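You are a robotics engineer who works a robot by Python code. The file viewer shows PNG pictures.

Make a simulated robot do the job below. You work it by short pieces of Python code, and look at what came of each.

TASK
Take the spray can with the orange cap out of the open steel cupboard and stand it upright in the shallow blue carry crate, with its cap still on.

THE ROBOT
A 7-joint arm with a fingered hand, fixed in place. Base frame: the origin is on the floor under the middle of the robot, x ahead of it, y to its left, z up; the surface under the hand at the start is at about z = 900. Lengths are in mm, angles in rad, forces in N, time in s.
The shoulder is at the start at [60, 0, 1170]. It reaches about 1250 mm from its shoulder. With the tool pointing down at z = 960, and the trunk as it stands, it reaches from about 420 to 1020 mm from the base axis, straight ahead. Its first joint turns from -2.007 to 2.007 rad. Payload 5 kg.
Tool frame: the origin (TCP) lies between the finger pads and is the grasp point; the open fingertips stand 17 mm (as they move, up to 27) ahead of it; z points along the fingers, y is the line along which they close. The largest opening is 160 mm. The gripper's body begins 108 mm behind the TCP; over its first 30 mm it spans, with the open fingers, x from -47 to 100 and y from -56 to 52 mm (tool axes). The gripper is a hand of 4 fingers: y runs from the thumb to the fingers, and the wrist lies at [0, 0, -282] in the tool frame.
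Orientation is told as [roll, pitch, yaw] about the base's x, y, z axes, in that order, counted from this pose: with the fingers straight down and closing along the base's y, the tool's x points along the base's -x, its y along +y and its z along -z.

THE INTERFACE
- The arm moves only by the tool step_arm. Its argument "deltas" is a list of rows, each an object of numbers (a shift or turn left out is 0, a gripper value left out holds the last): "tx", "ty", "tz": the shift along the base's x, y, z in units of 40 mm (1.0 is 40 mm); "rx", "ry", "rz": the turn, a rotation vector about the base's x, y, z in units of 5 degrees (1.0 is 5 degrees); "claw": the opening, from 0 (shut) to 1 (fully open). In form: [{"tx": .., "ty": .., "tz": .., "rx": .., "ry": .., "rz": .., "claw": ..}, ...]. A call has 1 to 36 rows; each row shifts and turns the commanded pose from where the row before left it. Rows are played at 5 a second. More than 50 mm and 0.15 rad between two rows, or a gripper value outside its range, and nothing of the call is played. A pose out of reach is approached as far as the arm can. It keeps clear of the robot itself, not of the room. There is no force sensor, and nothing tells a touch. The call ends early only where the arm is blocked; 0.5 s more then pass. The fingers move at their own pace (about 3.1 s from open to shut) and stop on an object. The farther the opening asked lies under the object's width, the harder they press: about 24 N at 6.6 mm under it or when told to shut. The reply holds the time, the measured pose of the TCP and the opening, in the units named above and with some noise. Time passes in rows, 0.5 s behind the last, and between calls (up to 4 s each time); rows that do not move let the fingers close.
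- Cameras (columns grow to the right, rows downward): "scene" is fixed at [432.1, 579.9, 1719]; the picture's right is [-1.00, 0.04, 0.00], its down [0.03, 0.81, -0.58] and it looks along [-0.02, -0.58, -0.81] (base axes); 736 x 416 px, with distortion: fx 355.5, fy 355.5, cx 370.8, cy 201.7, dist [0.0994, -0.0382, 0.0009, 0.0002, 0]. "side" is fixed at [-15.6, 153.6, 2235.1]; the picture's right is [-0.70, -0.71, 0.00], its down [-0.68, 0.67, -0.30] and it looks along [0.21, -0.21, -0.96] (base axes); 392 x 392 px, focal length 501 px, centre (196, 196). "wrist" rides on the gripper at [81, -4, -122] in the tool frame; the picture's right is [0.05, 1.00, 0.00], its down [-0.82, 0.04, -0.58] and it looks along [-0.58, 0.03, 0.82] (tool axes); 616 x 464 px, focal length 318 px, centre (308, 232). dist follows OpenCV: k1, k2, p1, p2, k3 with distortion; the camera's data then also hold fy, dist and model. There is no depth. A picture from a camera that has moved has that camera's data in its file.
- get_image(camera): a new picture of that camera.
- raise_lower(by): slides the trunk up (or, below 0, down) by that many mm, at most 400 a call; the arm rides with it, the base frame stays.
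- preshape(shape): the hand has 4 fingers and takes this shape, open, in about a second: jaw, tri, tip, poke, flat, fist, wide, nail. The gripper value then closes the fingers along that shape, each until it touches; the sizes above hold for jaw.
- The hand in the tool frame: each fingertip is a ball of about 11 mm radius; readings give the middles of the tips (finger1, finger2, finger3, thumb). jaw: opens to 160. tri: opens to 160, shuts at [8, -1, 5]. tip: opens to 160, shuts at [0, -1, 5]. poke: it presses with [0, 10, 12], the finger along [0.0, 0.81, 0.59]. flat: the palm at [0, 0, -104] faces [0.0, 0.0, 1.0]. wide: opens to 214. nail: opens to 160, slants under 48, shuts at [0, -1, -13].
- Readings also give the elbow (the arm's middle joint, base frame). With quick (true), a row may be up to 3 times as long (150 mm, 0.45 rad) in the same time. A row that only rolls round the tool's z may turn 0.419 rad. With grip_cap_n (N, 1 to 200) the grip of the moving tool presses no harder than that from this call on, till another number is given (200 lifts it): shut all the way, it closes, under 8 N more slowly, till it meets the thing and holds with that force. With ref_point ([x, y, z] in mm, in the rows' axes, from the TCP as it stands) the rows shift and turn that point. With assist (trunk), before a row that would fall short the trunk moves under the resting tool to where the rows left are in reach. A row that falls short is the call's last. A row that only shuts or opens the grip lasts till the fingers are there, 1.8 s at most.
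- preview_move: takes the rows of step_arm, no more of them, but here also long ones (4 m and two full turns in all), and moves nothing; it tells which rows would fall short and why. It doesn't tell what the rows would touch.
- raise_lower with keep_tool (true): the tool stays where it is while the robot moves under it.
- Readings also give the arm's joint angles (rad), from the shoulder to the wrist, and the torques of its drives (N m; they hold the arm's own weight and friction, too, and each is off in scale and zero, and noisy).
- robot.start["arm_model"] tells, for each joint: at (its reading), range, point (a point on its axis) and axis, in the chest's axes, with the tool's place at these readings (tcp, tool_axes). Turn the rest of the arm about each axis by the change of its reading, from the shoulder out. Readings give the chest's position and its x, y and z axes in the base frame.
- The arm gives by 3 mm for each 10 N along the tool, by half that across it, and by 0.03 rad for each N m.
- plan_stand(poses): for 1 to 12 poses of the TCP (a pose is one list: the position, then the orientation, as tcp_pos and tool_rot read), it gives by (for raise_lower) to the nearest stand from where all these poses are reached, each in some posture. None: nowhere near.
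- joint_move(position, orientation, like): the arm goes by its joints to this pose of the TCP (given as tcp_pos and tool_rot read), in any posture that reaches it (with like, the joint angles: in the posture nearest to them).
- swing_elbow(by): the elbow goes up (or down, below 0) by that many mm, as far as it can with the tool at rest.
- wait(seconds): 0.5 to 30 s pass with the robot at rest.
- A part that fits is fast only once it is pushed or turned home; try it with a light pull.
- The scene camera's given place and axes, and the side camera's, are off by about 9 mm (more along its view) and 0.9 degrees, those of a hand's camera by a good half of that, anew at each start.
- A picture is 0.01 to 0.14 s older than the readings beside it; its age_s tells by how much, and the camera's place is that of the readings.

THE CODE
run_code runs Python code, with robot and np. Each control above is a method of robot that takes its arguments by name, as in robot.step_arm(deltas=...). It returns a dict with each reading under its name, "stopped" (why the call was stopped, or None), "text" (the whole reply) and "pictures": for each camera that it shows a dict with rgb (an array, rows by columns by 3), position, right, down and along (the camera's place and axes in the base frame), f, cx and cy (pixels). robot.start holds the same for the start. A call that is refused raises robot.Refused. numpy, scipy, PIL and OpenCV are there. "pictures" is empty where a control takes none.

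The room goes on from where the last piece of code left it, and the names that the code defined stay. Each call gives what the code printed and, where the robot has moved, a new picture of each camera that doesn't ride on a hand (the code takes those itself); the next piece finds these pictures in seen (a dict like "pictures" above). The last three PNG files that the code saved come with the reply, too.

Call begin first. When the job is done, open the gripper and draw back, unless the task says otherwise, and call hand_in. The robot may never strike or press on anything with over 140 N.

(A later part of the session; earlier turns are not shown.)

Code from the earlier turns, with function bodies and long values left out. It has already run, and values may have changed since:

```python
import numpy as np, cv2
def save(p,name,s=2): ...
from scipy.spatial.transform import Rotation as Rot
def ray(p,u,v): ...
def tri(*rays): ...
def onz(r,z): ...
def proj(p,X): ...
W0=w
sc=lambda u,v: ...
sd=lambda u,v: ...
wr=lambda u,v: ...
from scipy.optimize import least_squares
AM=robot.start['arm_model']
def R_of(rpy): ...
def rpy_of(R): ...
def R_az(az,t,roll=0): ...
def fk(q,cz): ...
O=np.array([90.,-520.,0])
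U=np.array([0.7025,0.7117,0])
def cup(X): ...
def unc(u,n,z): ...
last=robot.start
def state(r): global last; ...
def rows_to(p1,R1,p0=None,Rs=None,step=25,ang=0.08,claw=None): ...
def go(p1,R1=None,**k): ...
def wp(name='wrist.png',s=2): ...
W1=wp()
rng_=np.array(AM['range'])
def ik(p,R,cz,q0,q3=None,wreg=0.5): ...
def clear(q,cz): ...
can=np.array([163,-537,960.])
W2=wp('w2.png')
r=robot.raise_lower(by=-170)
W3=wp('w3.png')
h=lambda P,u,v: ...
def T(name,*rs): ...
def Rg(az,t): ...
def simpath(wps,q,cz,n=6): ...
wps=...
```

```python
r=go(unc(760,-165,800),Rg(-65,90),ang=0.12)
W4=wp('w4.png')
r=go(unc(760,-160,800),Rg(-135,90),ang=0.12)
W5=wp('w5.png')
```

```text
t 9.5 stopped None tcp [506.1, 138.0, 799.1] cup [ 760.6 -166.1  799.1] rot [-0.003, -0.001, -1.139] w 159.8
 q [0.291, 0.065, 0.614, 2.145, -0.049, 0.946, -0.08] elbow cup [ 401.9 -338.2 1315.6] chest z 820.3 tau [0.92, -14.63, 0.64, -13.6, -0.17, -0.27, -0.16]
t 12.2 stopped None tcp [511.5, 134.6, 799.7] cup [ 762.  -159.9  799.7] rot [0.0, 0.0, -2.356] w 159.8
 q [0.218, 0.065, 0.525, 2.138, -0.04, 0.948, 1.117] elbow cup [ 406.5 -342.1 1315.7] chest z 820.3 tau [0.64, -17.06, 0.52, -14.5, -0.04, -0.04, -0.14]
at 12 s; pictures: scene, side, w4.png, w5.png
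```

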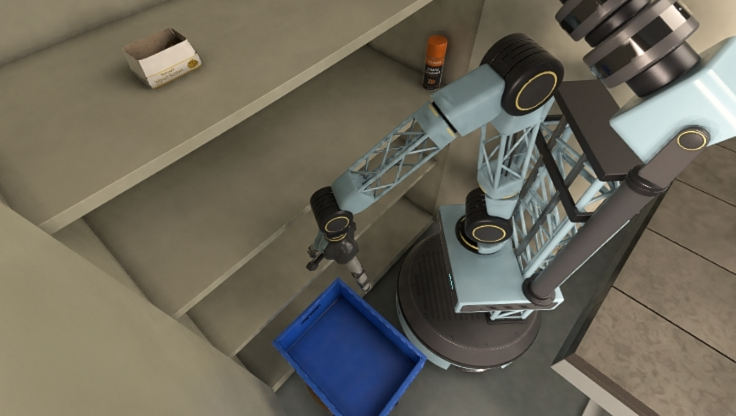

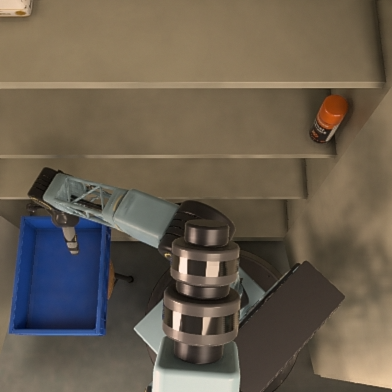

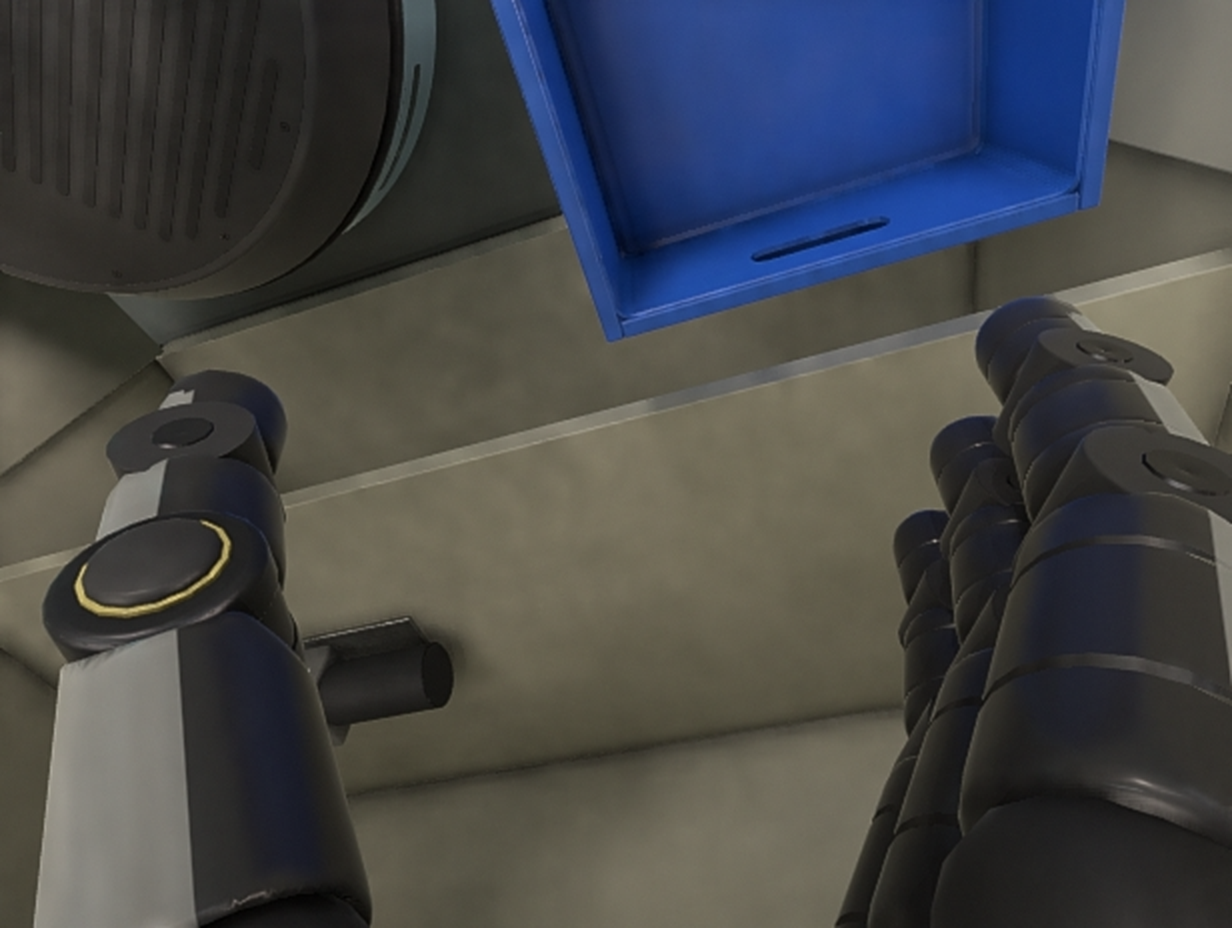

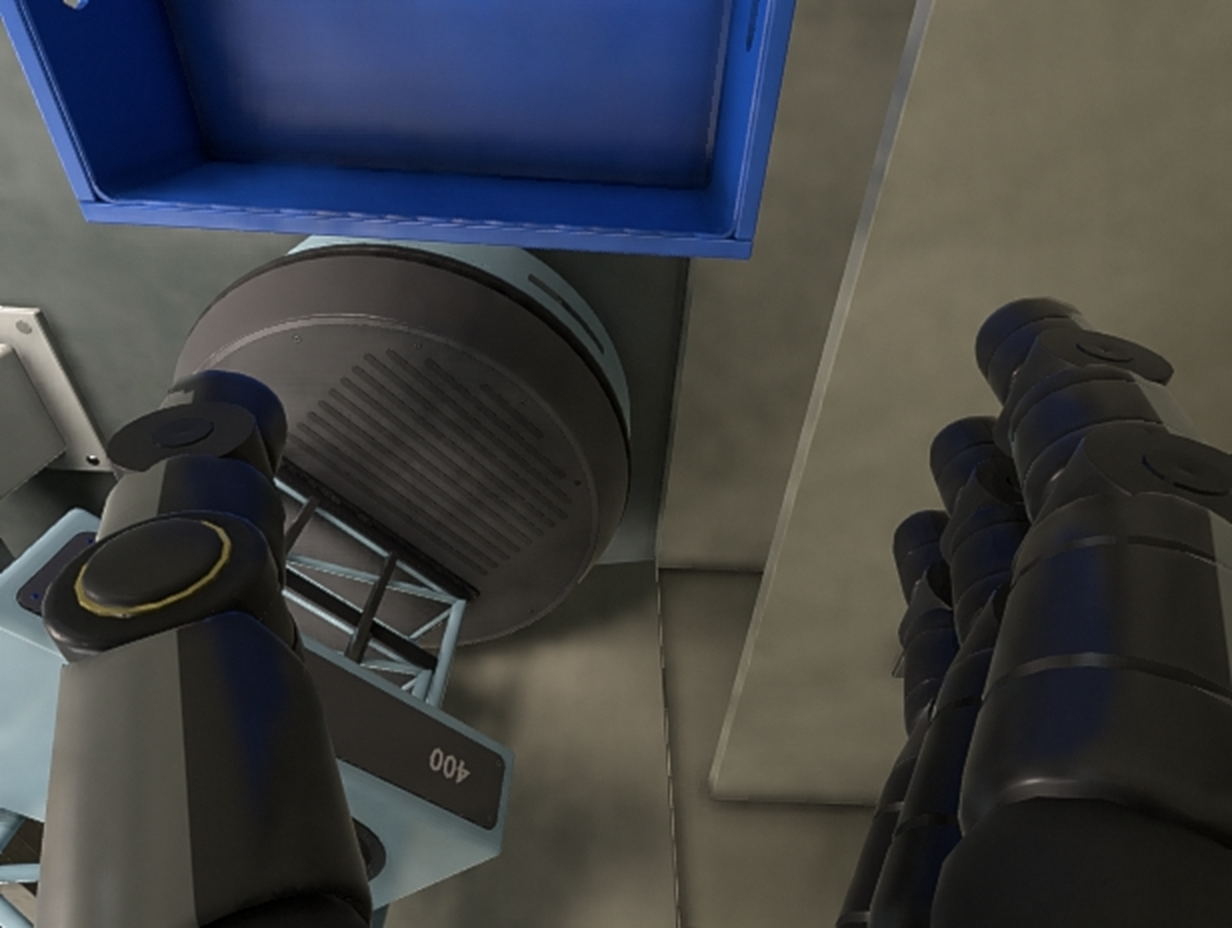

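```python
wps=[(unc(560,-140,890),Rg(-135,55)),(unc(420,-135,950),Rg(-128,38)),(unc(320,-60,965),Rg(-125,35))]
simpath(wps,np.array(last['joint angles']),820,2)
rows=[];P,R=np.array(last['tcp_pos']),R_of(last['tool_rot'])
for p1,R1 in wps:
    rows+=rows_to(p1,R1,P,R);P,R=p1,R1
print(len(rows));print(robot.preview_move(deltas=rows)['text'])
r=go(*wps[0]);r=go(*wps[1])
print(clear(np.array(r['joint angles']),r['chest position'][2]))
W6=wp()
```

```text
0.0 [ 0.24  0.01  0.5   2.12 -0.16  1.29  1.11] [ 660.4 -149.7  845.2] wr [ 745.3 -149.1 1113.8] el [ 388.3 -360.6 1318.9] [279, 210, 139, 96]
0.0 [ 0.27 -0.03  0.47  2.14 -0.31  1.56  1.07] [ 560. -140.  890.] wr [ 721.7 -138.9 1120.7] el [ 377.5 -375.4 1320.2] [279, 217, 129, 102]
--
0.0 [ 0.3  -0.11  0.44  2.21 -0.43  1.64  0.95] [ 490.  -137.5  920. ] wr [ 683.7 -149.  1124.3] el [ 356.6 -411.2 1320.5] [279, 244, 134, 116]
0.0 [ 0.32 -0.21  0.39  2.29 -0.57  1.69  0.83] [ 420. -135.  950.] wr [ 640.6 -160.6 1123.4] el [ 335.8 -450.2 1317. ] [266, 251, 144, 130]
--
0.0 [ 0.37 -0.23  0.3   2.31 -0.69  1.63  0.72] [370.  -97.5 957.5] wr [ 594.2 -129.5 1125. ] el [ 331.3 -459.4 1315.6] [261, 246, 119, 110]
0.0 [ 0.42 -0.24  0.21  2.32 -0.82  1.54  0.62] [320. -60. 965.] wr [ 547.6  -98.6 1126.5] el [ 330.8 -461.4 1315.2] [261, 246, 98, 93]
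--
22
would fall short: row 17, 18, 19, 20, 21, 22 (row 17: the arm would meet the robot's body; short by 21.0 mm and 0.017 rad; another posture of the arm reaches the last pose; with assist the robot looks for a place from which the rows are in reach)
fingertips at the last pose, as now bent (base frame): [[353.0, -292.0, 937.0], [343.0, -306.0, 961.0], [333.0, -320.0, 986.0], [194.0, -201.0, 963.0]]
t 14.4 stopped None tcp [383.4, -24.2, 889.2] cup [ 559.  -139.5  889.2] rot [0.002, -0.602, -2.354] w 159.8
 q [0.257, -0.037, 0.449, 2.14, -0.311, 1.548, 1.059] elbow cup [ 375.  -376.8 1319.5] chest z 820.3 tau [1.26, -12.85, 0.19, -13.95, -0.63, 0.85, -0.06]
t 18.0 stopped None tcp [289.3, -125.7, 950.6] cup [ 420.6 -135.2  950.6] rot [0.002, -0.909, -2.235] w 159.8
 q [-0.148, -0.19, -0.014, 2.288, -0.597, 1.749, 0.913] elbow cup [ 306.3 -417.  1317.5] chest z 820.0 tau [1.38, -8.48, 0.62, -13.23, -1.13, 1.26, 0.05]
[237, 222, 143, 130]
at 18 s; pictures: scene, side, wrist.png
```

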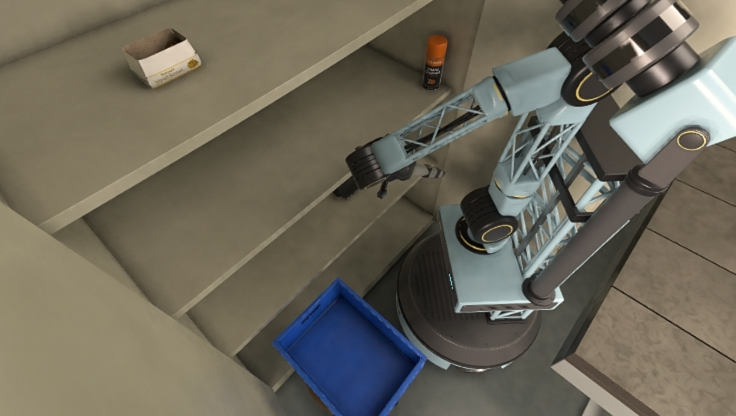

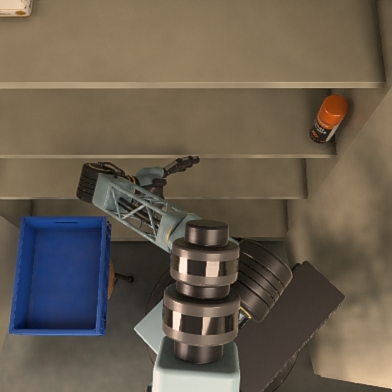

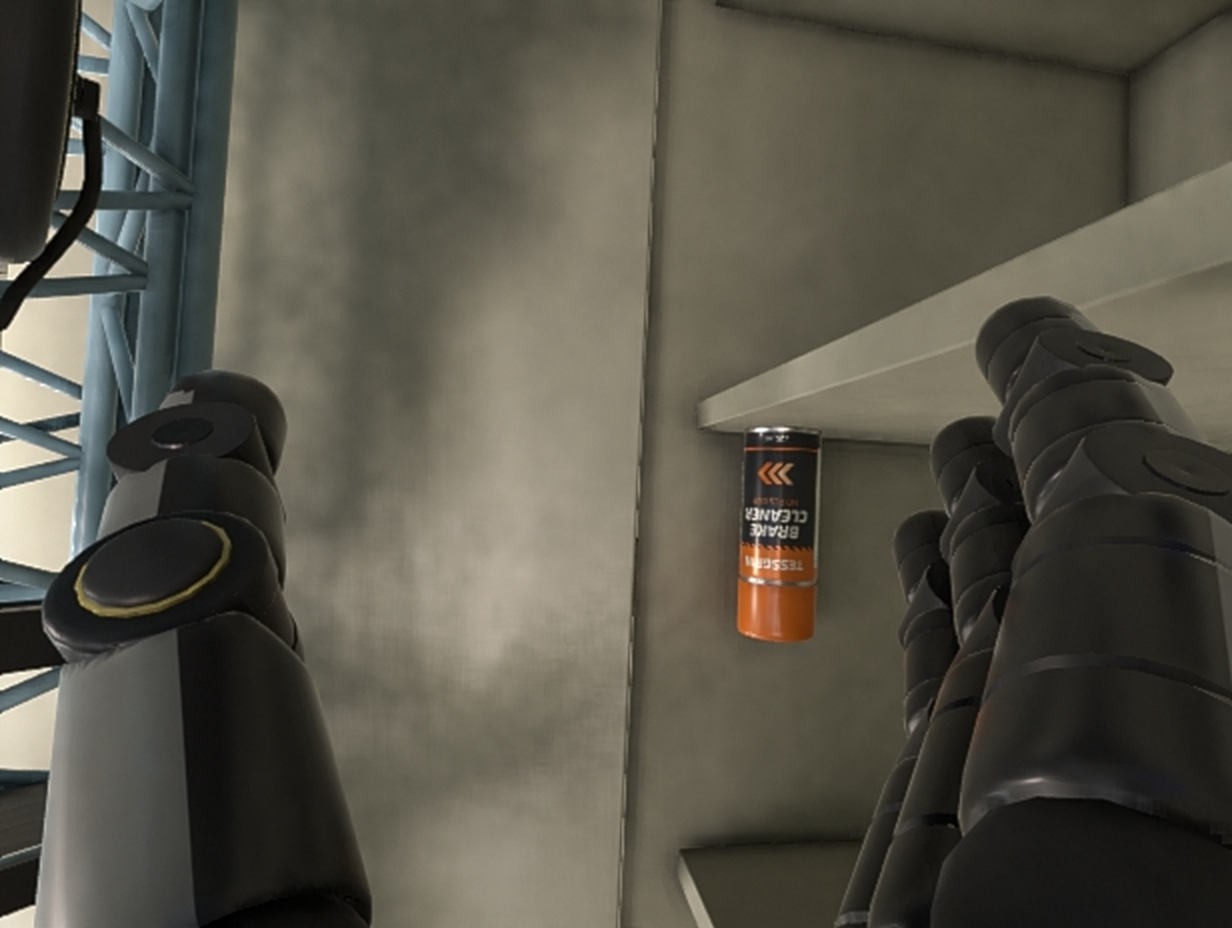

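```python
print(W6['position'],cup(W6['position']))
def onu(r,u):
    o,d=r;s=(u-(o-O)@U)/(d@U);return o+d*s
for nm,q in [('mid top',(697,426)),('mid bot',(698,402)),('upper bot',(680,850)),('upper top',(678,877)),('low top',(716,6)),('wall edge',(645,400))]:
    print(nm,[cup(onu(h(W6,*q),u)) for u in (-10,10)])
print(T('low corner',h(W6,716,6),h(W5,711,797)))
wps=[(unc(400,-50,985),Rg(-125,35)),(unc(330,10,985),Rg(-122,33))]
simpath(wps,np.array(last['joint angles']),820,2)
rows=[];P,R=np.array(last['tcp_pos']),R_of(last['tool_rot'])
for p1,R1 in wps:
    rows+=rows_to(p1,R1,P,R);P,R=p1,R1
print(len(rows));print(robot.preview_move(deltas=rows)['text'])
```

```text
[377.6  -7.8 961.4] [ 566.6 -155.1  961.4]
mid top [array([-10. ,   5.8, 894.1]), array([ 10. ,   0.2, 896.4])]
mid bot [array([-10. ,   6. , 871.4]), array([ 10. ,   0.4, 874.5])]
upper bot [array([ -10. ,    3.3, 1280.9]), array([  10. ,   -2.2, 1269.8])]
upper top [array([ -10. ,    2.3, 1304.7]), array([  10. ,   -3.1, 1292.8])]
low top [array([-10. ,  10.6, 484.5]), array([ 10. ,   4.9, 501.1])]
wall edge [array([-10. , -44.7, 872.6]), array([ 10. , -48.5, 875.7])]
low corner [  90.5 -526.   488.4] [ -3.9   4.6 488.4] [4.5, 4.5]
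[  90.5 -526.   488.4]
0.0 [-0.12 -0.16 -0.06  2.24 -0.69  1.74  0.82] [409.6 -92.5 967.8] wr [ 633.8 -124.7 1135.3] el [ 317.8 -408.2 1319.7] [248, 233, 109, 104]
0.0 [-0.08 -0.13 -0.1   2.18 -0.77  1.72  0.74] [400. -50. 985.] wr [ 627.6  -88.6 1146.5] el [ 329.8 -397.1 1320.7] [260, 213, 76, 71]
--
0.0 [-0.04 -0.13 -0.16  2.19 -0.85  1.65  0.67] [365. -20. 985.] wr [ 594.2  -65.1 1142.5] el [ 326.6 -398.1 1320.6] [257, 205, 65, 61]
0.0 [-0.   -0.13 -0.21  2.2  -0.93  1.57  0.61] [330.  10. 985.] wr [ 560.6  -41.6 1138.4] el [ 326.1 -396.7 1320.6] [256, 196, 55, 56]
--
8
every row is in reach
fingertips at the last pose, as now bent (base frame): [[410.0, -331.0, 956.0], [402.0, -345.0, 981.0], [393.0, -358.0, 1007.0], [249.0, -247.0, 983.0]]
at 18 s; pictures: scene, side
```

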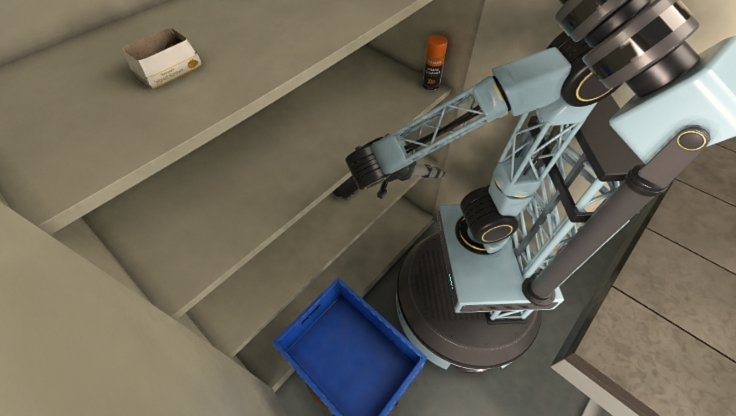

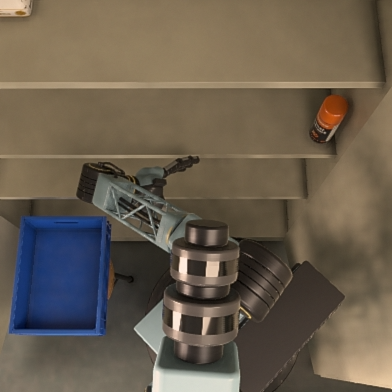

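```python
r=go(unc(415,-110,985),Rg(-127,36))
r=go(*wps[0]);r=go(*wps[1])
print(clear(np.array(r['joint angles']),r['chest position'][2]))
W7=wp('w7.png')
r=go(unc(220,30,990),Rg(-127,33))
print(clear(np.array(r['joint angles']),r['chest position'][2]))
W8=wp('w8.png')
```

```text
t 18.9 stopped None tcp [302.8, -148.0, 984.0] cup [ 414.2 -109.9  984. ] rot [-0.01, -0.948, -2.214] w 159.8
 q [-0.127, -0.182, -0.037, 2.22, -0.665, 1.803, 0.827] elbow cup [ 310.2 -415.  1318.4] chest z 820.0 tau [0.84, -8.52, 0.47, -13.2, -1.23, 1.18, 0.08]
t 19.8 stopped None tcp [338.0, -200.0, 984.7] cup [402.  -48.3 984.7] rot [-0.002, -0.964, -2.18] w 159.8
 q [-0.082, -0.126, -0.098, 2.176, -0.768, 1.719, 0.738] elbow cup [ 330.7 -395.  1318.8] chest z 820.0 tau [1.45, -12.13, 0.7, -13.64, -1.27, 0.97, 0.09]
t 21.1 stopped None tcp [326.5, -292.1, 985.5] cup [328.3   8.2 985.5] rot [-0.001, -0.988, -2.129] w 159.8
 q [0.007, -0.14, -0.204, 2.197, -0.927, 1.574, 0.602] elbow cup [ 322.2 -399.3 1317.7] chest z 820.0 tau [1.01, -11.0, 0.28, -14.12, -1.49, 0.77, 0.09]
[253, 199, 53, 53]
t 22.5 stopped None tcp [266.4, -383.6, 991.5] cup [221.   29.7 991.5] rot [0.008, -0.998, -2.221] w 159.8
 q [0.131, -0.155, -0.342, 2.203, -1.037, 1.464, 0.515] elbow cup [ 314.2 -409.4 1318.4] chest z 820.0 tau [0.93, -9.5, 1.11, -14.02, -1.58, 0.83, 0.01]
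[245, 189, 33, 47]
at 22 s; pictures: scene, side, w7.png, w8.png
```

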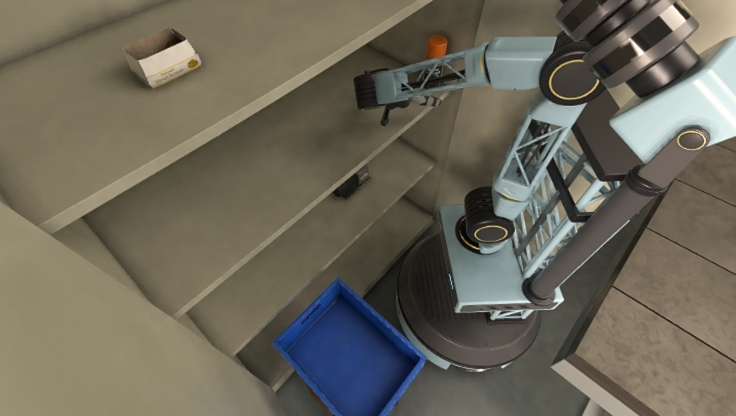

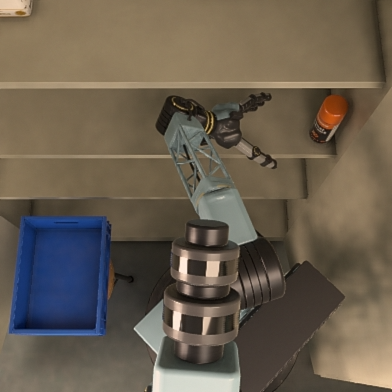

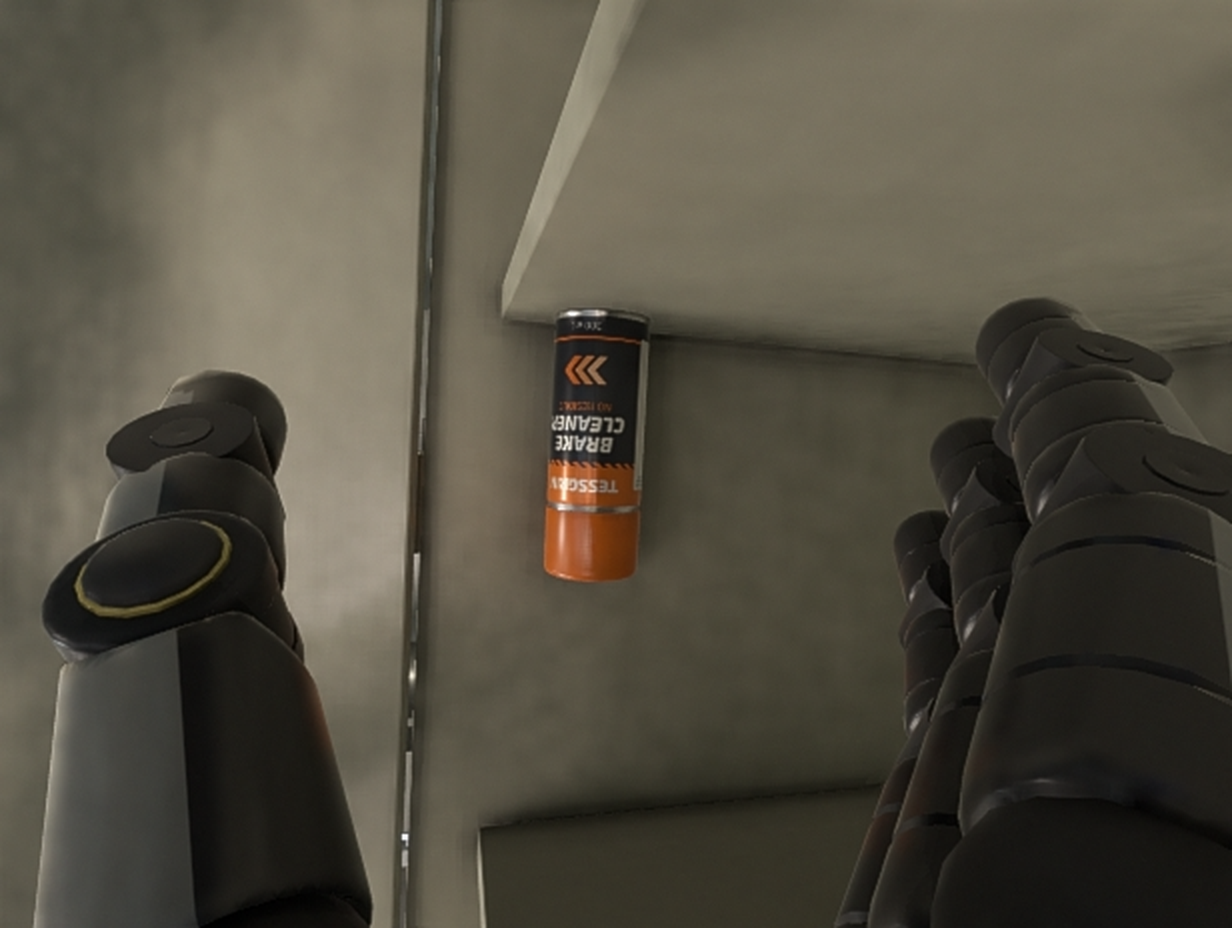

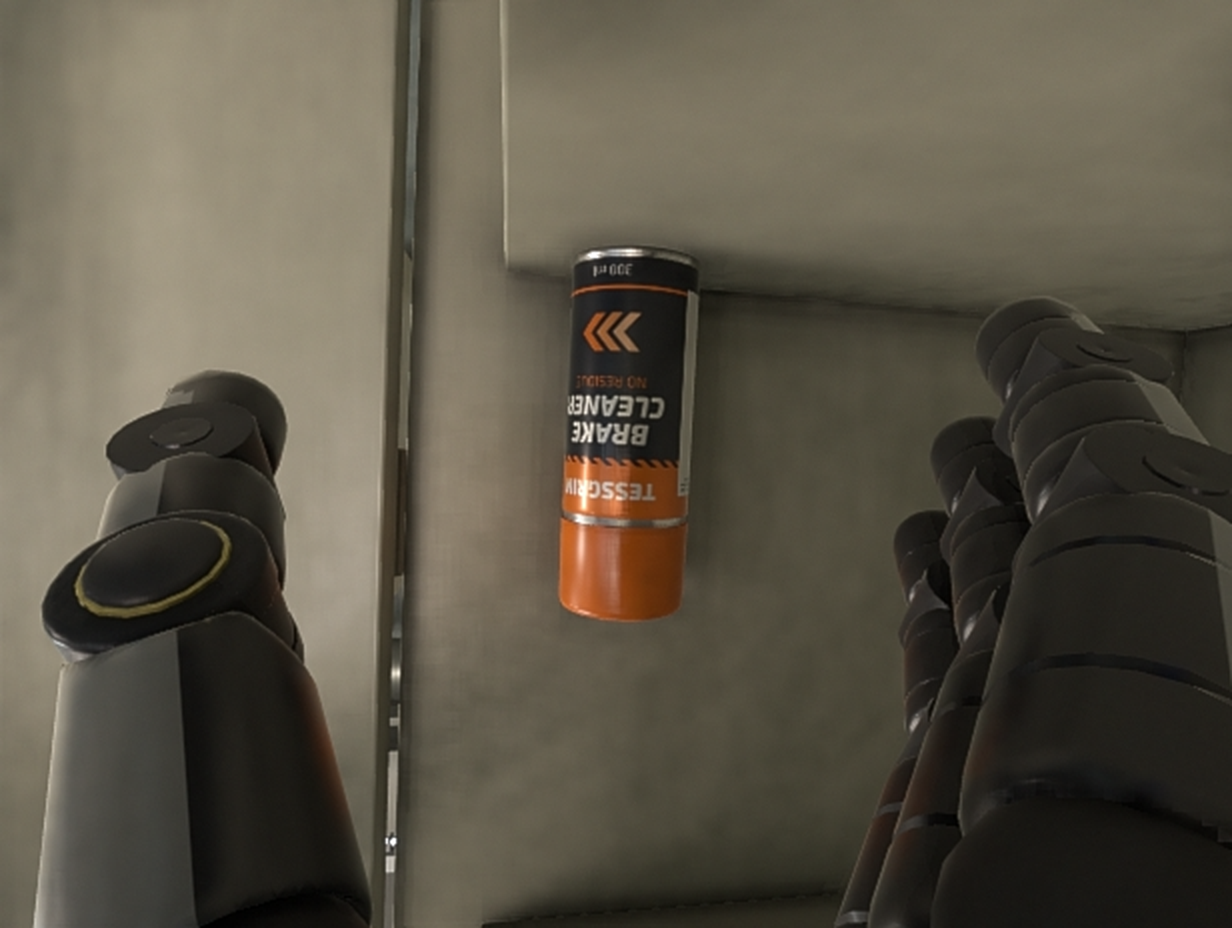

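```python
Rt=R_of(last['tool_rot']);Pt=np.array(last['tcp_pos'])
print(last['fingertips'])
tips=np.array(last['fingertips'])@Rt.T+Pt
print(proj(W8,tips)*2, 11*636/np.linalg.norm(tips-W8['position'],axis=1))
Ws=[W0,W1,W2,W3,W4,W5,W6,W7,W8]
obs={'rimA':{0:(640,75),1:(547,179),2:(524,229),3:(489,312),4:(608,341),5:(751,258)},
'rimB':{0:(810,304),1:(721,373),2:(741,457),3:(775,582),4:(1099,206)},
'rimC':{0:(1189,25),1:(1046,131),2:(1172,171)},
'floorB':{0:(792,254),1:(712,316),2:(729,380),3:(757,470),4:(980,150)},
'floorA':{4:(627,257),5:(709,187)},
'lowL':{0:(801,404),1:(724,455),2:(743,543),3:(770,667)},
'lowR':{5:(711,797),6:(716,6)},
'midR':{6:(697,426),7:(502,319),8:(507,267)},
'upR':{6:(680,850),7:(481,828),8:(483,924)},
'chev':{6:(757,473),7:(565,369),8:(584,329)},
}
# can silhouette: left and right edge points per view
sil={6:[(744,440),(823,440),(738,600),(816,600)],7:[(555,330),(649,330),(546,500),(641,500)],8:[(572,280),(699,280),(562,500),(689,500)]}
def corr(P,x):
    B=np.stack([P['right'],P['down'],P['along']],1);B2=B@Rot.from_rotvec(x[:3]).as_matrix()
    Q=dict(P);Q['position']=P['position']+B@x[3:6];Q['right'],Q['down'],Q['along']=B2.T;return Q
names=list(obs)
X0=[tri(*[h(Ws[i],*q) for i,q in obs[n].items()])[0] for n in names]
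tipobs=np.array([(1029,349),(973,459),(926,546)])
def res(x):
    C=[corr(P,x) for P in Ws];e=[]
    for k,n in enumerate(names):
        for i,q in obs[n].items(): e+=list((proj(C[i],x[9+3*k:12+3*k])[0]*2-q)/3)
    for i,qs in sil.items():
        for q in qs:
            o,d=h(C[i],*q);d2=d[:2]/np.linalg.norm(d[:2]);v=x[6:8]-o[:2]
            e.append((abs(v[0]*d2[1]-v[1]*d2[0])-x[8])/1.5)
    e+=list(((proj(C[8],tips[:3])*2-tipobs)/6).ravel())
    e+=list(x[:3]/0.007)+list(x[3:6]/4)
    return e
s=least_squares(res,np.r_[np.zeros(6),163,-537,28,np.ravel(X0)],x_scale=np.r_[[.01]*3,[5]*(6+3*len(names))])
cx=s.x[:6];print(cx,s.cost,'can',s.x[6:9],cup([*s.x[6:8],0]))
cov=np.linalg.inv(s.jac.T@s.jac);print(np.sqrt(np.diag(cov))[:9])
for k,n in enumerate(names): print(n,s.x[9+3*k:12+3*k],cup(s.x[9+3*k:12+3*k]))
canxy=s.x[6:8];cr=s.x[8]
def oncyl(r):
    o,d=r;v=o[:2]-canxy;a=d[:2]@d[:2];b=2*v@d[:2];c=v@v-cr**2;t=(-b-np.sqrt(b*b-4*a*c))/2/a;return o+t*d
for i,qs in {6:[(783,427),(778,583),(776,641)],7:[(602,309),(593,510),(591,582)],8:[(636,246),(625,523),(621,622)]}.items():
    print(i,[oncyl(h(corr(Ws[i],cx),*q))[2].round(1) for q in qs])
for i,qs in {6:[(697,426),(925,447)],7:[(502,319),(660,336),(960,366)],8:[(507,267),(710,293),(950,315),(1187,332)]}.items():
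    print(i,[cup(onz(h(corr(Ws[i],cx),*q),897)) for q in qs])
```

```text
[[30.4, 90.1, 6.2], [0.0, 89.7, 5.8], [-29.1, 89.9, 5.2], [0.3, -91.5, 4.6]]
[[1043.963  318.659]
 [ 987.528  439.308]
 [ 946.783  532.397]
 [ 214.7    408.165]] [42.157 39.593 36.603 40.508]
[-0.012 -0.004 -0.006  0.854 -5.757 -5.36 ] 13.372338693952535 can [ 171.856 -528.44    32.174] [51.5 64.2  0. ]
[0.003 0.003 0.003 1.508 1.026 1.851 3.547 5.805 0.629]
rimA [545.153  50.125 530.191] [725.5 -76.6 530.2]
rimB [755.367 261.833 535.571] [1023.9  -75.7  535.6]
rimC [474.519 544.593 530.056] [1027.8 -474.2  530.1]
floorB [732.967 261.856 418.957] [1008.1  -91.7  419. ]
floorA [546.521  73.807 421.112] [743.3 -92.2 421.1]
lowL [902.237 292.87  504.   ] [1149.1    7.   504. ]
lowR [  98.542 -510.423  504.822] [ 12.8  -0.6 504.8]
midR [  93.224 -517.01   898.284] [  4.4   0.2 898.3]
upR [  96.779 -512.1   1275.161] [  10.4   -0.7 1275.2]
chev [ 161.137 -502.447  938.326] [ 62.5  38.3 938.3]
6 [np.float64(901.0), np.float64(1027.2), np.float64(1073.5)]
7 [np.float64(900.9), np.float64(1027.8), np.float64(1074.0)]
8 [np.float64(903.1), np.float64(1028.5), np.float64(1074.8)]
6 [array([  9.8,  -0.6, 897. ]), array([-64.5, 276.5, 897. ])]
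7 [array([ -9.6,   0.6, 897. ]), array([-21.1, 128.3, 897. ]), array([-36.1, 433.6, 897. ])]
8 [array([ -1.1,   0.1, 897. ]), array([-25.4, 126.9, 897. ]), array([-33.8, 302.3, 897. ]), array([-27.9, 490.1, 897. ])]
at 22 s; pictures: none, as the robot has not moved
```

```python
def res2(x):
    e=res(x);return e[:-12]+e[-6:]
s2=least_squares(res2,s.x,x_scale=np.r_[[.01]*3,[5]*(6+3*len(names))])
print(s2.x[:9],s2.cost,cup([*s2.x[6:8],0]))
for k,n in enumerate(names): print(n,cup(s2.x[9+3*k:12+3*k]))
cx=s2.x[:6];canxy=s2.x[6:8];cr=s2.x[8]
AZ,TT=-128,33
RG=Rg(AZ,TT);A=np.array([np.cos(np.radians(AZ)),np.sin(np.radians(AZ)),0])
G=np.array([*canxy,975.])
r=go(G-A*110,RG,step=15,claw=100/160)
r=robot.wait(seconds=1);state(r);print(r['fingertips'])
print(clear(np.array(r['joint angles']),r['chest position'][2]))
W9=wp()
```

```text
[  -0.006   -0.002   -0.004   -1.51    -1.694   -2.594  169.149 -529.889   32.188] 8.412029349149709 [48.6 63.3  0. ]
rimA [725.1 -77.9 537.5]
rimB [1020.6  -74.8  538.4]
rimC [1027.  -471.8  533.2]
floorB [1005.   -91.4  423.2]
floorA [743.1 -94.3 430.8]
lowL [1147.5    7.9  503.7]
lowR [  0.5   1.5 495.3]
midR [  0.5  -0.6 899.4]
upR [   8.5   -2.1 1274.5]
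chev [ 58.2  37.6 940. ]
t 23.9 stopped None tcp [236.7, -442.9, 973.9] cup [157.9  50.2 973.9] rot [0.0, -0.999, -2.236] w 106.0
 q [0.206, -0.113, -0.435, 2.201, -1.098, 1.335, 0.478] elbow cup [ 324.9 -389.7 1320. ] chest z 820.0 tau [0.64, -9.47, 0.91, -14.36, -1.54, 0.55, -0.02]
t 24.9 stopped None tcp [237.0, -442.8, 973.7] cup [158.2  50.4 973.7] rot [0.0, -1.0, -2.236] w 99.7
 q [0.206, -0.113, -0.435, 2.201, -1.098, 1.335, 0.478] elbow cup [ 324.9 -389.7 1320. ] chest z 820.0 tau [1.21, -9.95, 1.05, -15.16, -1.6, 0.71, -0.06]
[[30.0, 59.6, 6.1], [-0.2, 59.8, 5.7], [-30.2, 60.5, 6.0], [0.6, -62.0, 4.1]]
[254, 169, 31, 64]
at 25 s; pictures: scene, side, wrist.png
```

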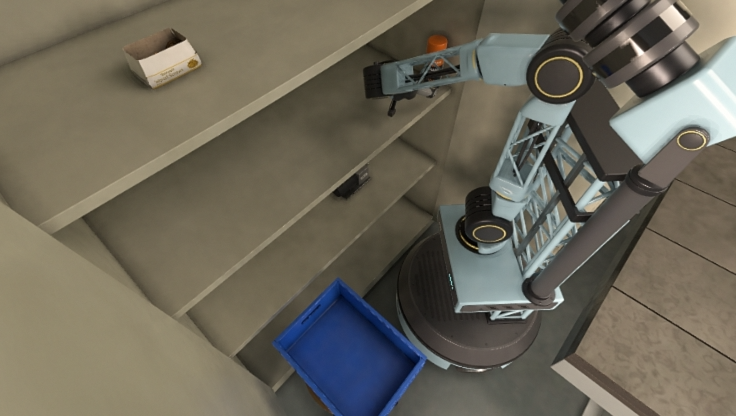

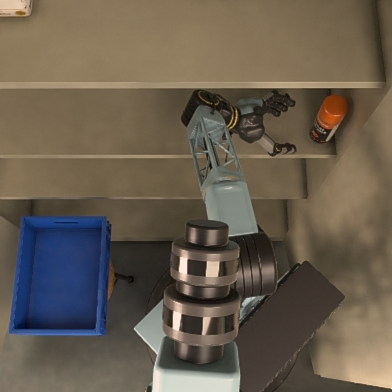

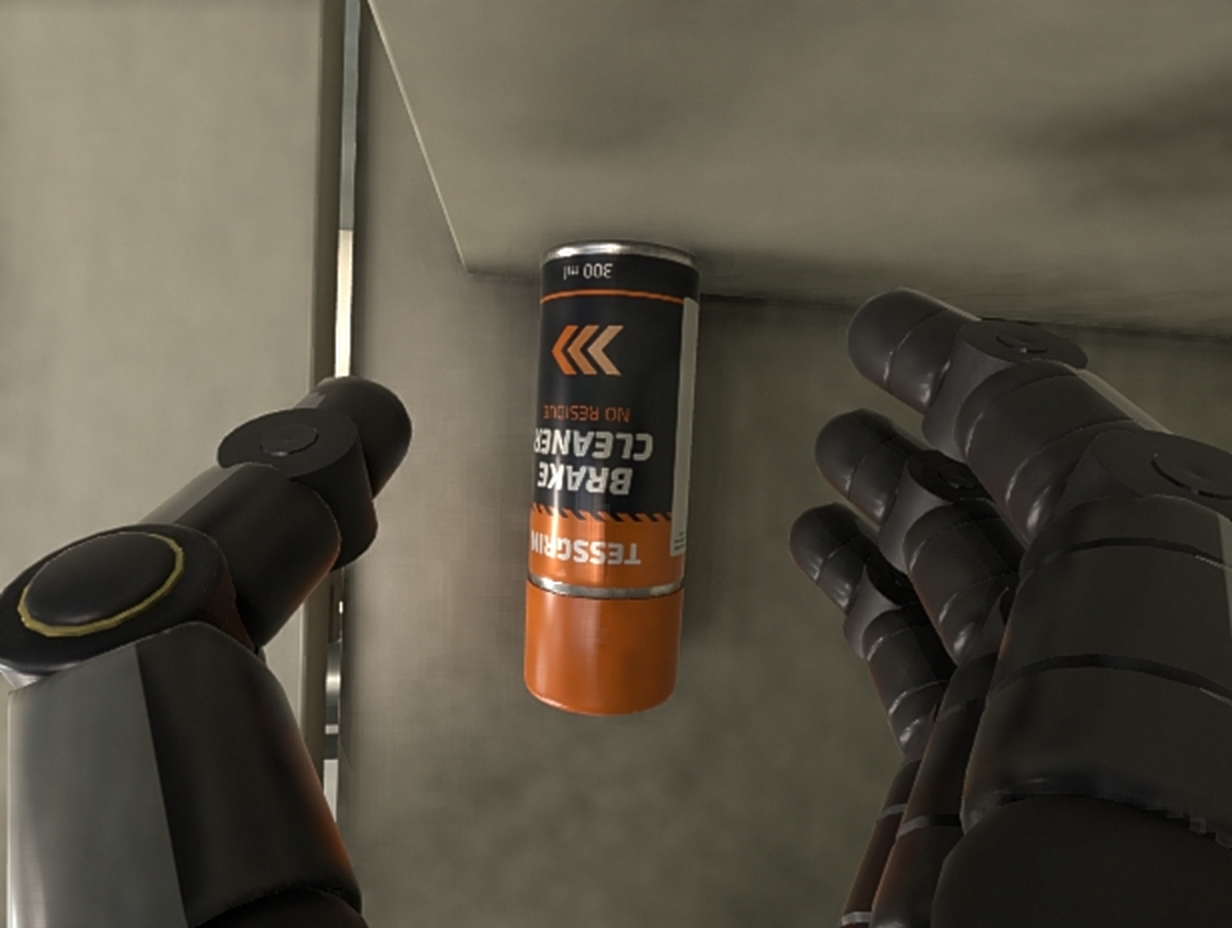

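```python
Ws.append(W9)
obs['midR'][9]=(468,271);obs['chev'][9]=(552,350)
sil[9]=[(540,280),(701,280),(527,580),(685,580)]
def refit():
    global cx,canxy,cr,s2
    s2=least_squares(res2,s2.x,x_scale=np.r_[[.01]*3,[5]*(6+3*len(names))])
    print(s2.x[:9],s2.cost,cup([*s2.x[6:8],0]))
    for k,n in enumerate(names):
        if n in('midR','chev','upR'):print(n,cup(s2.x[9+3*k:12+3*k]))
    cx=s2.x[:6];canxy=s2.x[6:8];cr=s2.x[8]
refit()
AZ,TT=-129,30
RG=Rg(AZ,TT);A=np.array([np.cos(np.radians(AZ)),np.sin(np.radians(AZ)),0])
G=np.array([*canxy,980.])
r=go(G-A*50,RG,step=12)
print(clear(np.array(r['joint angles']),r['chest position'][2]))
W10=wp()
```

```text
[  -0.007   -0.002   -0.004   -1.377   -1.892   -3.142  169.593 -529.253   32.169] 8.698918820979152 [49.3 63.1  0. ]
midR [  2.8  -0.9 900.1]
upR [   8.9   -2.1 1274.9]
chev [ 61.7  36.8 940.7]
t 26.3 stopped None tcp [200.5, -490.9, 978.9] cup [ 98.3  58.2 978.9] rot [0.006, -1.038, -2.253] w 99.8
 q [0.269, -0.098, -0.501, 2.19, -1.182, 1.258, 0.447] elbow cup [ 324.3 -386.7 1320.8] chest z 820.0 tau [1.26, -10.96, 1.1, -14.3, -1.59, 0.71, -0.07]
[255, 162, 29, 66]
at 26 s; pictures: scene, side, wrist.png
```

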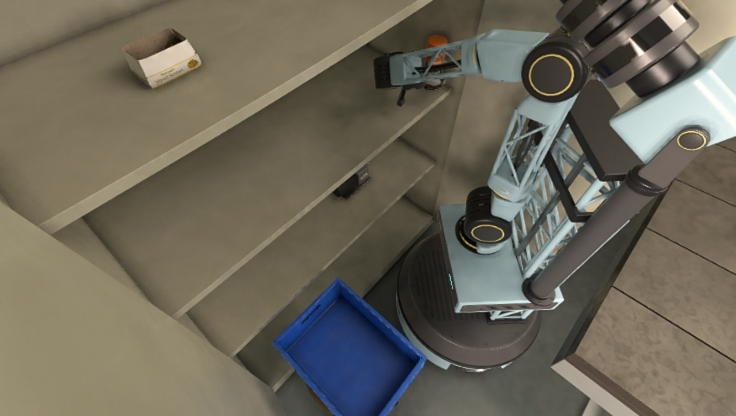

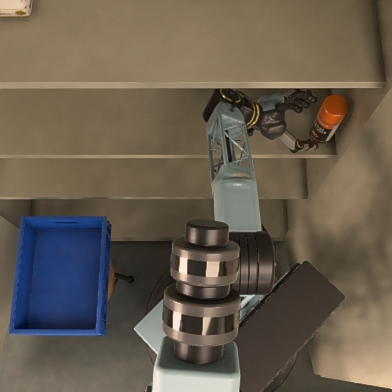

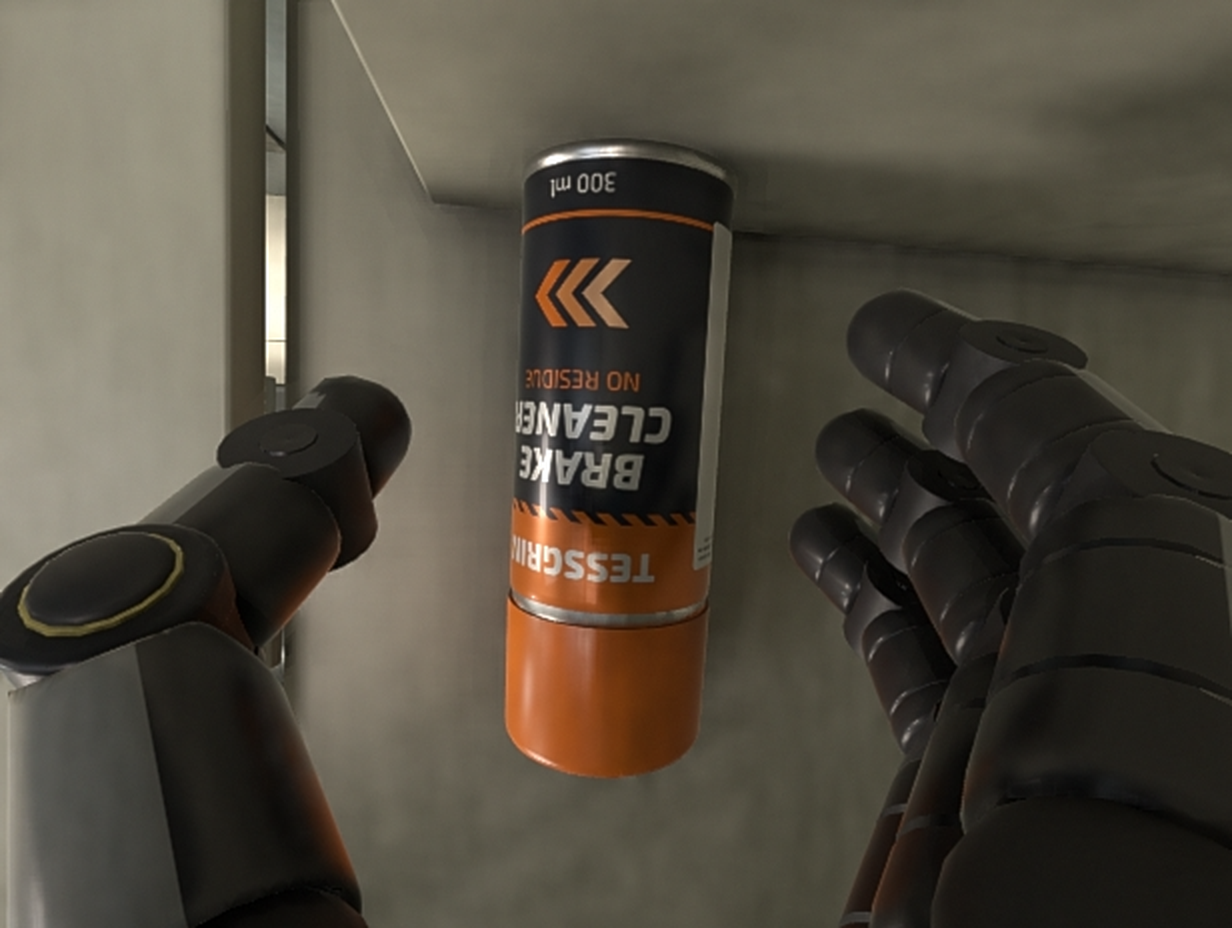

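```python
Ws.append(W10)
obs['midR'][10]=(432,201);obs['chev'][10]=(535,293)
sil[10]=[(523,200),(733,200),(510,590),(710,590)]
refit()
G=np.array([*canxy,980.])
tgt=G-A*1
print('tips at grasp',cup(np.array(last['fingertips'])@RG.T+tgt))
r=go(tgt,RG,step=8)
r=robot.wait(seconds=0.5);state(r)
print(clear(np.array(r['joint angles']),r['chest position'][2]))
print('can axis in tool',R_of(r['tool_rot']).T@(G-np.array(r['tcp_pos'])))
W11=wp()
```

```text
[  -0.007   -0.002   -0.003   -1.36    -2.077   -2.956  168.429 -531.319   32.246] 9.551278958568648 [47.  63.8  0. ]
midR [  1.9  -1.  900.1]
upR [   8.5   -2.2 1274.9]
chev [ 60.5  37.  940.4]
tips at grasp [[  63.6  122.   951. ]
 [  48.9  123.7  977.3]
 [  33.8  125.9 1003.2]
 [  38.7    2.3  977.4]]
t 28.2 stopped None tcp [168.3, -532.1, 981.7] cup [ 46.4  64.2 981.7] rot [0.001, -1.051, -2.247] w 99.8
 q [0.326, -0.075, -0.565, 2.171, -1.232, 1.166, 0.405] elbow cup [ 328.3 -377.7 1321.9] chest z 820.0 tau [0.75, -10.94, 0.67, -14.29, -1.53, 0.58, 0.08]
t 28.7 stopped None tcp [168.4, -532.0, 981.7] cup [ 46.5  64.2 981.7] rot [0.001, -1.051, -2.247] w 99.8
 q [0.326, -0.075, -0.564, 2.171, -1.234, 1.166, 0.407] elbow cup [ 328.3 -377.7 1321.9] chest z 820.0 tau [1.16, -10.59, 0.74, -15.51, -1.51, 0.56, 0.04]
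[258, 154, 25, 68]
can axis in tool [ 1.748 -0.404  0.367]
at 29 s; pictures: scene, side, wrist.png
```

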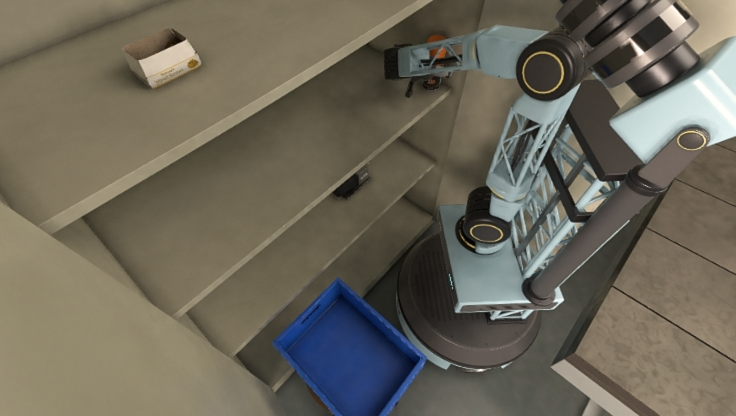

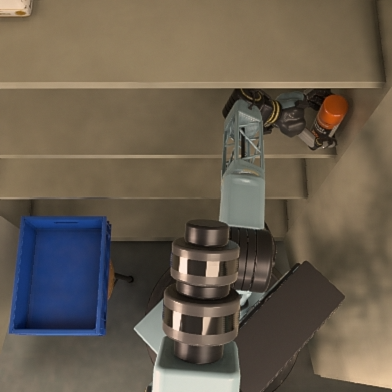

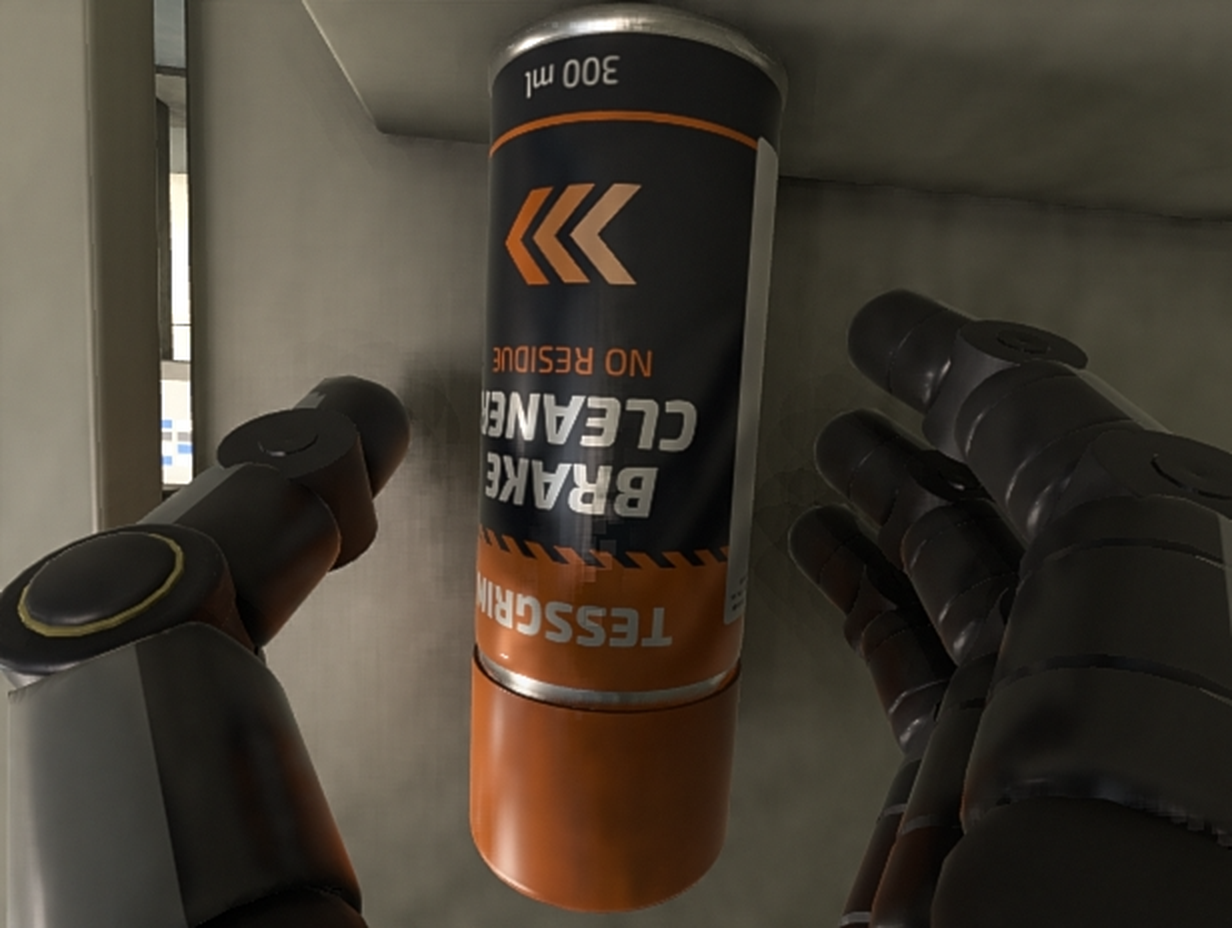

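```python
Ws.append(W11)
obs['midR'][11]=(381,131);obs['chev'][11]=(506,243)
sil[11]=[(490,130),(782,130),(475,630),(742,630)]
refit()
G=np.array([*canxy,981.])
off=R_of(last['tool_rot']).T@(G-np.array(last['tcp_pos']));print('can axis in tool',off)
if np.abs(off).max()<5:
    r=robot.step_arm(deltas=[{'claw':76/160}]+[{}]*2);state(r)
    r=robot.step_arm(deltas=[{'claw':0}]+[{}]*3);state(r)
    print(r['fingertips'])
W12=wp()
```

```text
[  -0.006   -0.002   -0.004   -1.218   -1.801   -2.546  167.711 -532.363   32.262] 10.393142646761458 [45.8 64.   0. ]
midR [  4.   -0.8 900.5]
upR [   8.2   -2.1 1274.6]
chev [ 61.3  37.  940.5]
can axis in tool [ 0.253 -0.312  0.967]
t 30.4 stopped None tcp [168.4, -532.0, 981.7] cup [ 46.5  64.2 981.7] rot [0.001, -1.051, -2.247] w 75.7
 q [0.326, -0.075, -0.564, 2.171, -1.234, 1.166, 0.407] elbow cup [ 328.3 -377.7 1321.9] chest z 820.0 tau [0.95, -10.91, 1.28, -15.15, -1.45, 0.68, -0.01]
t 32.2 stopped None tcp [168.1, -532.0, 981.7] cup [ 46.3  64.  981.7] rot [0.0, -1.05, -2.248] w 58.0
 q [0.326, -0.075, -0.565, 2.171, -1.232, 1.166, 0.405] elbow cup [ 325.6 -376.9 1318.6] chest z 820.0 tau [0.82, -11.31, 1.38, -15.86, -1.5, 0.32, -0.04]
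[[30.2, 40.3, 6.0], [0.1, 41.2, 6.3], [-29.8, 36.9, 5.7], [-0.1, -41.5, 4.2]]
at 32 s; pictures: scene, side, wrist.png
```

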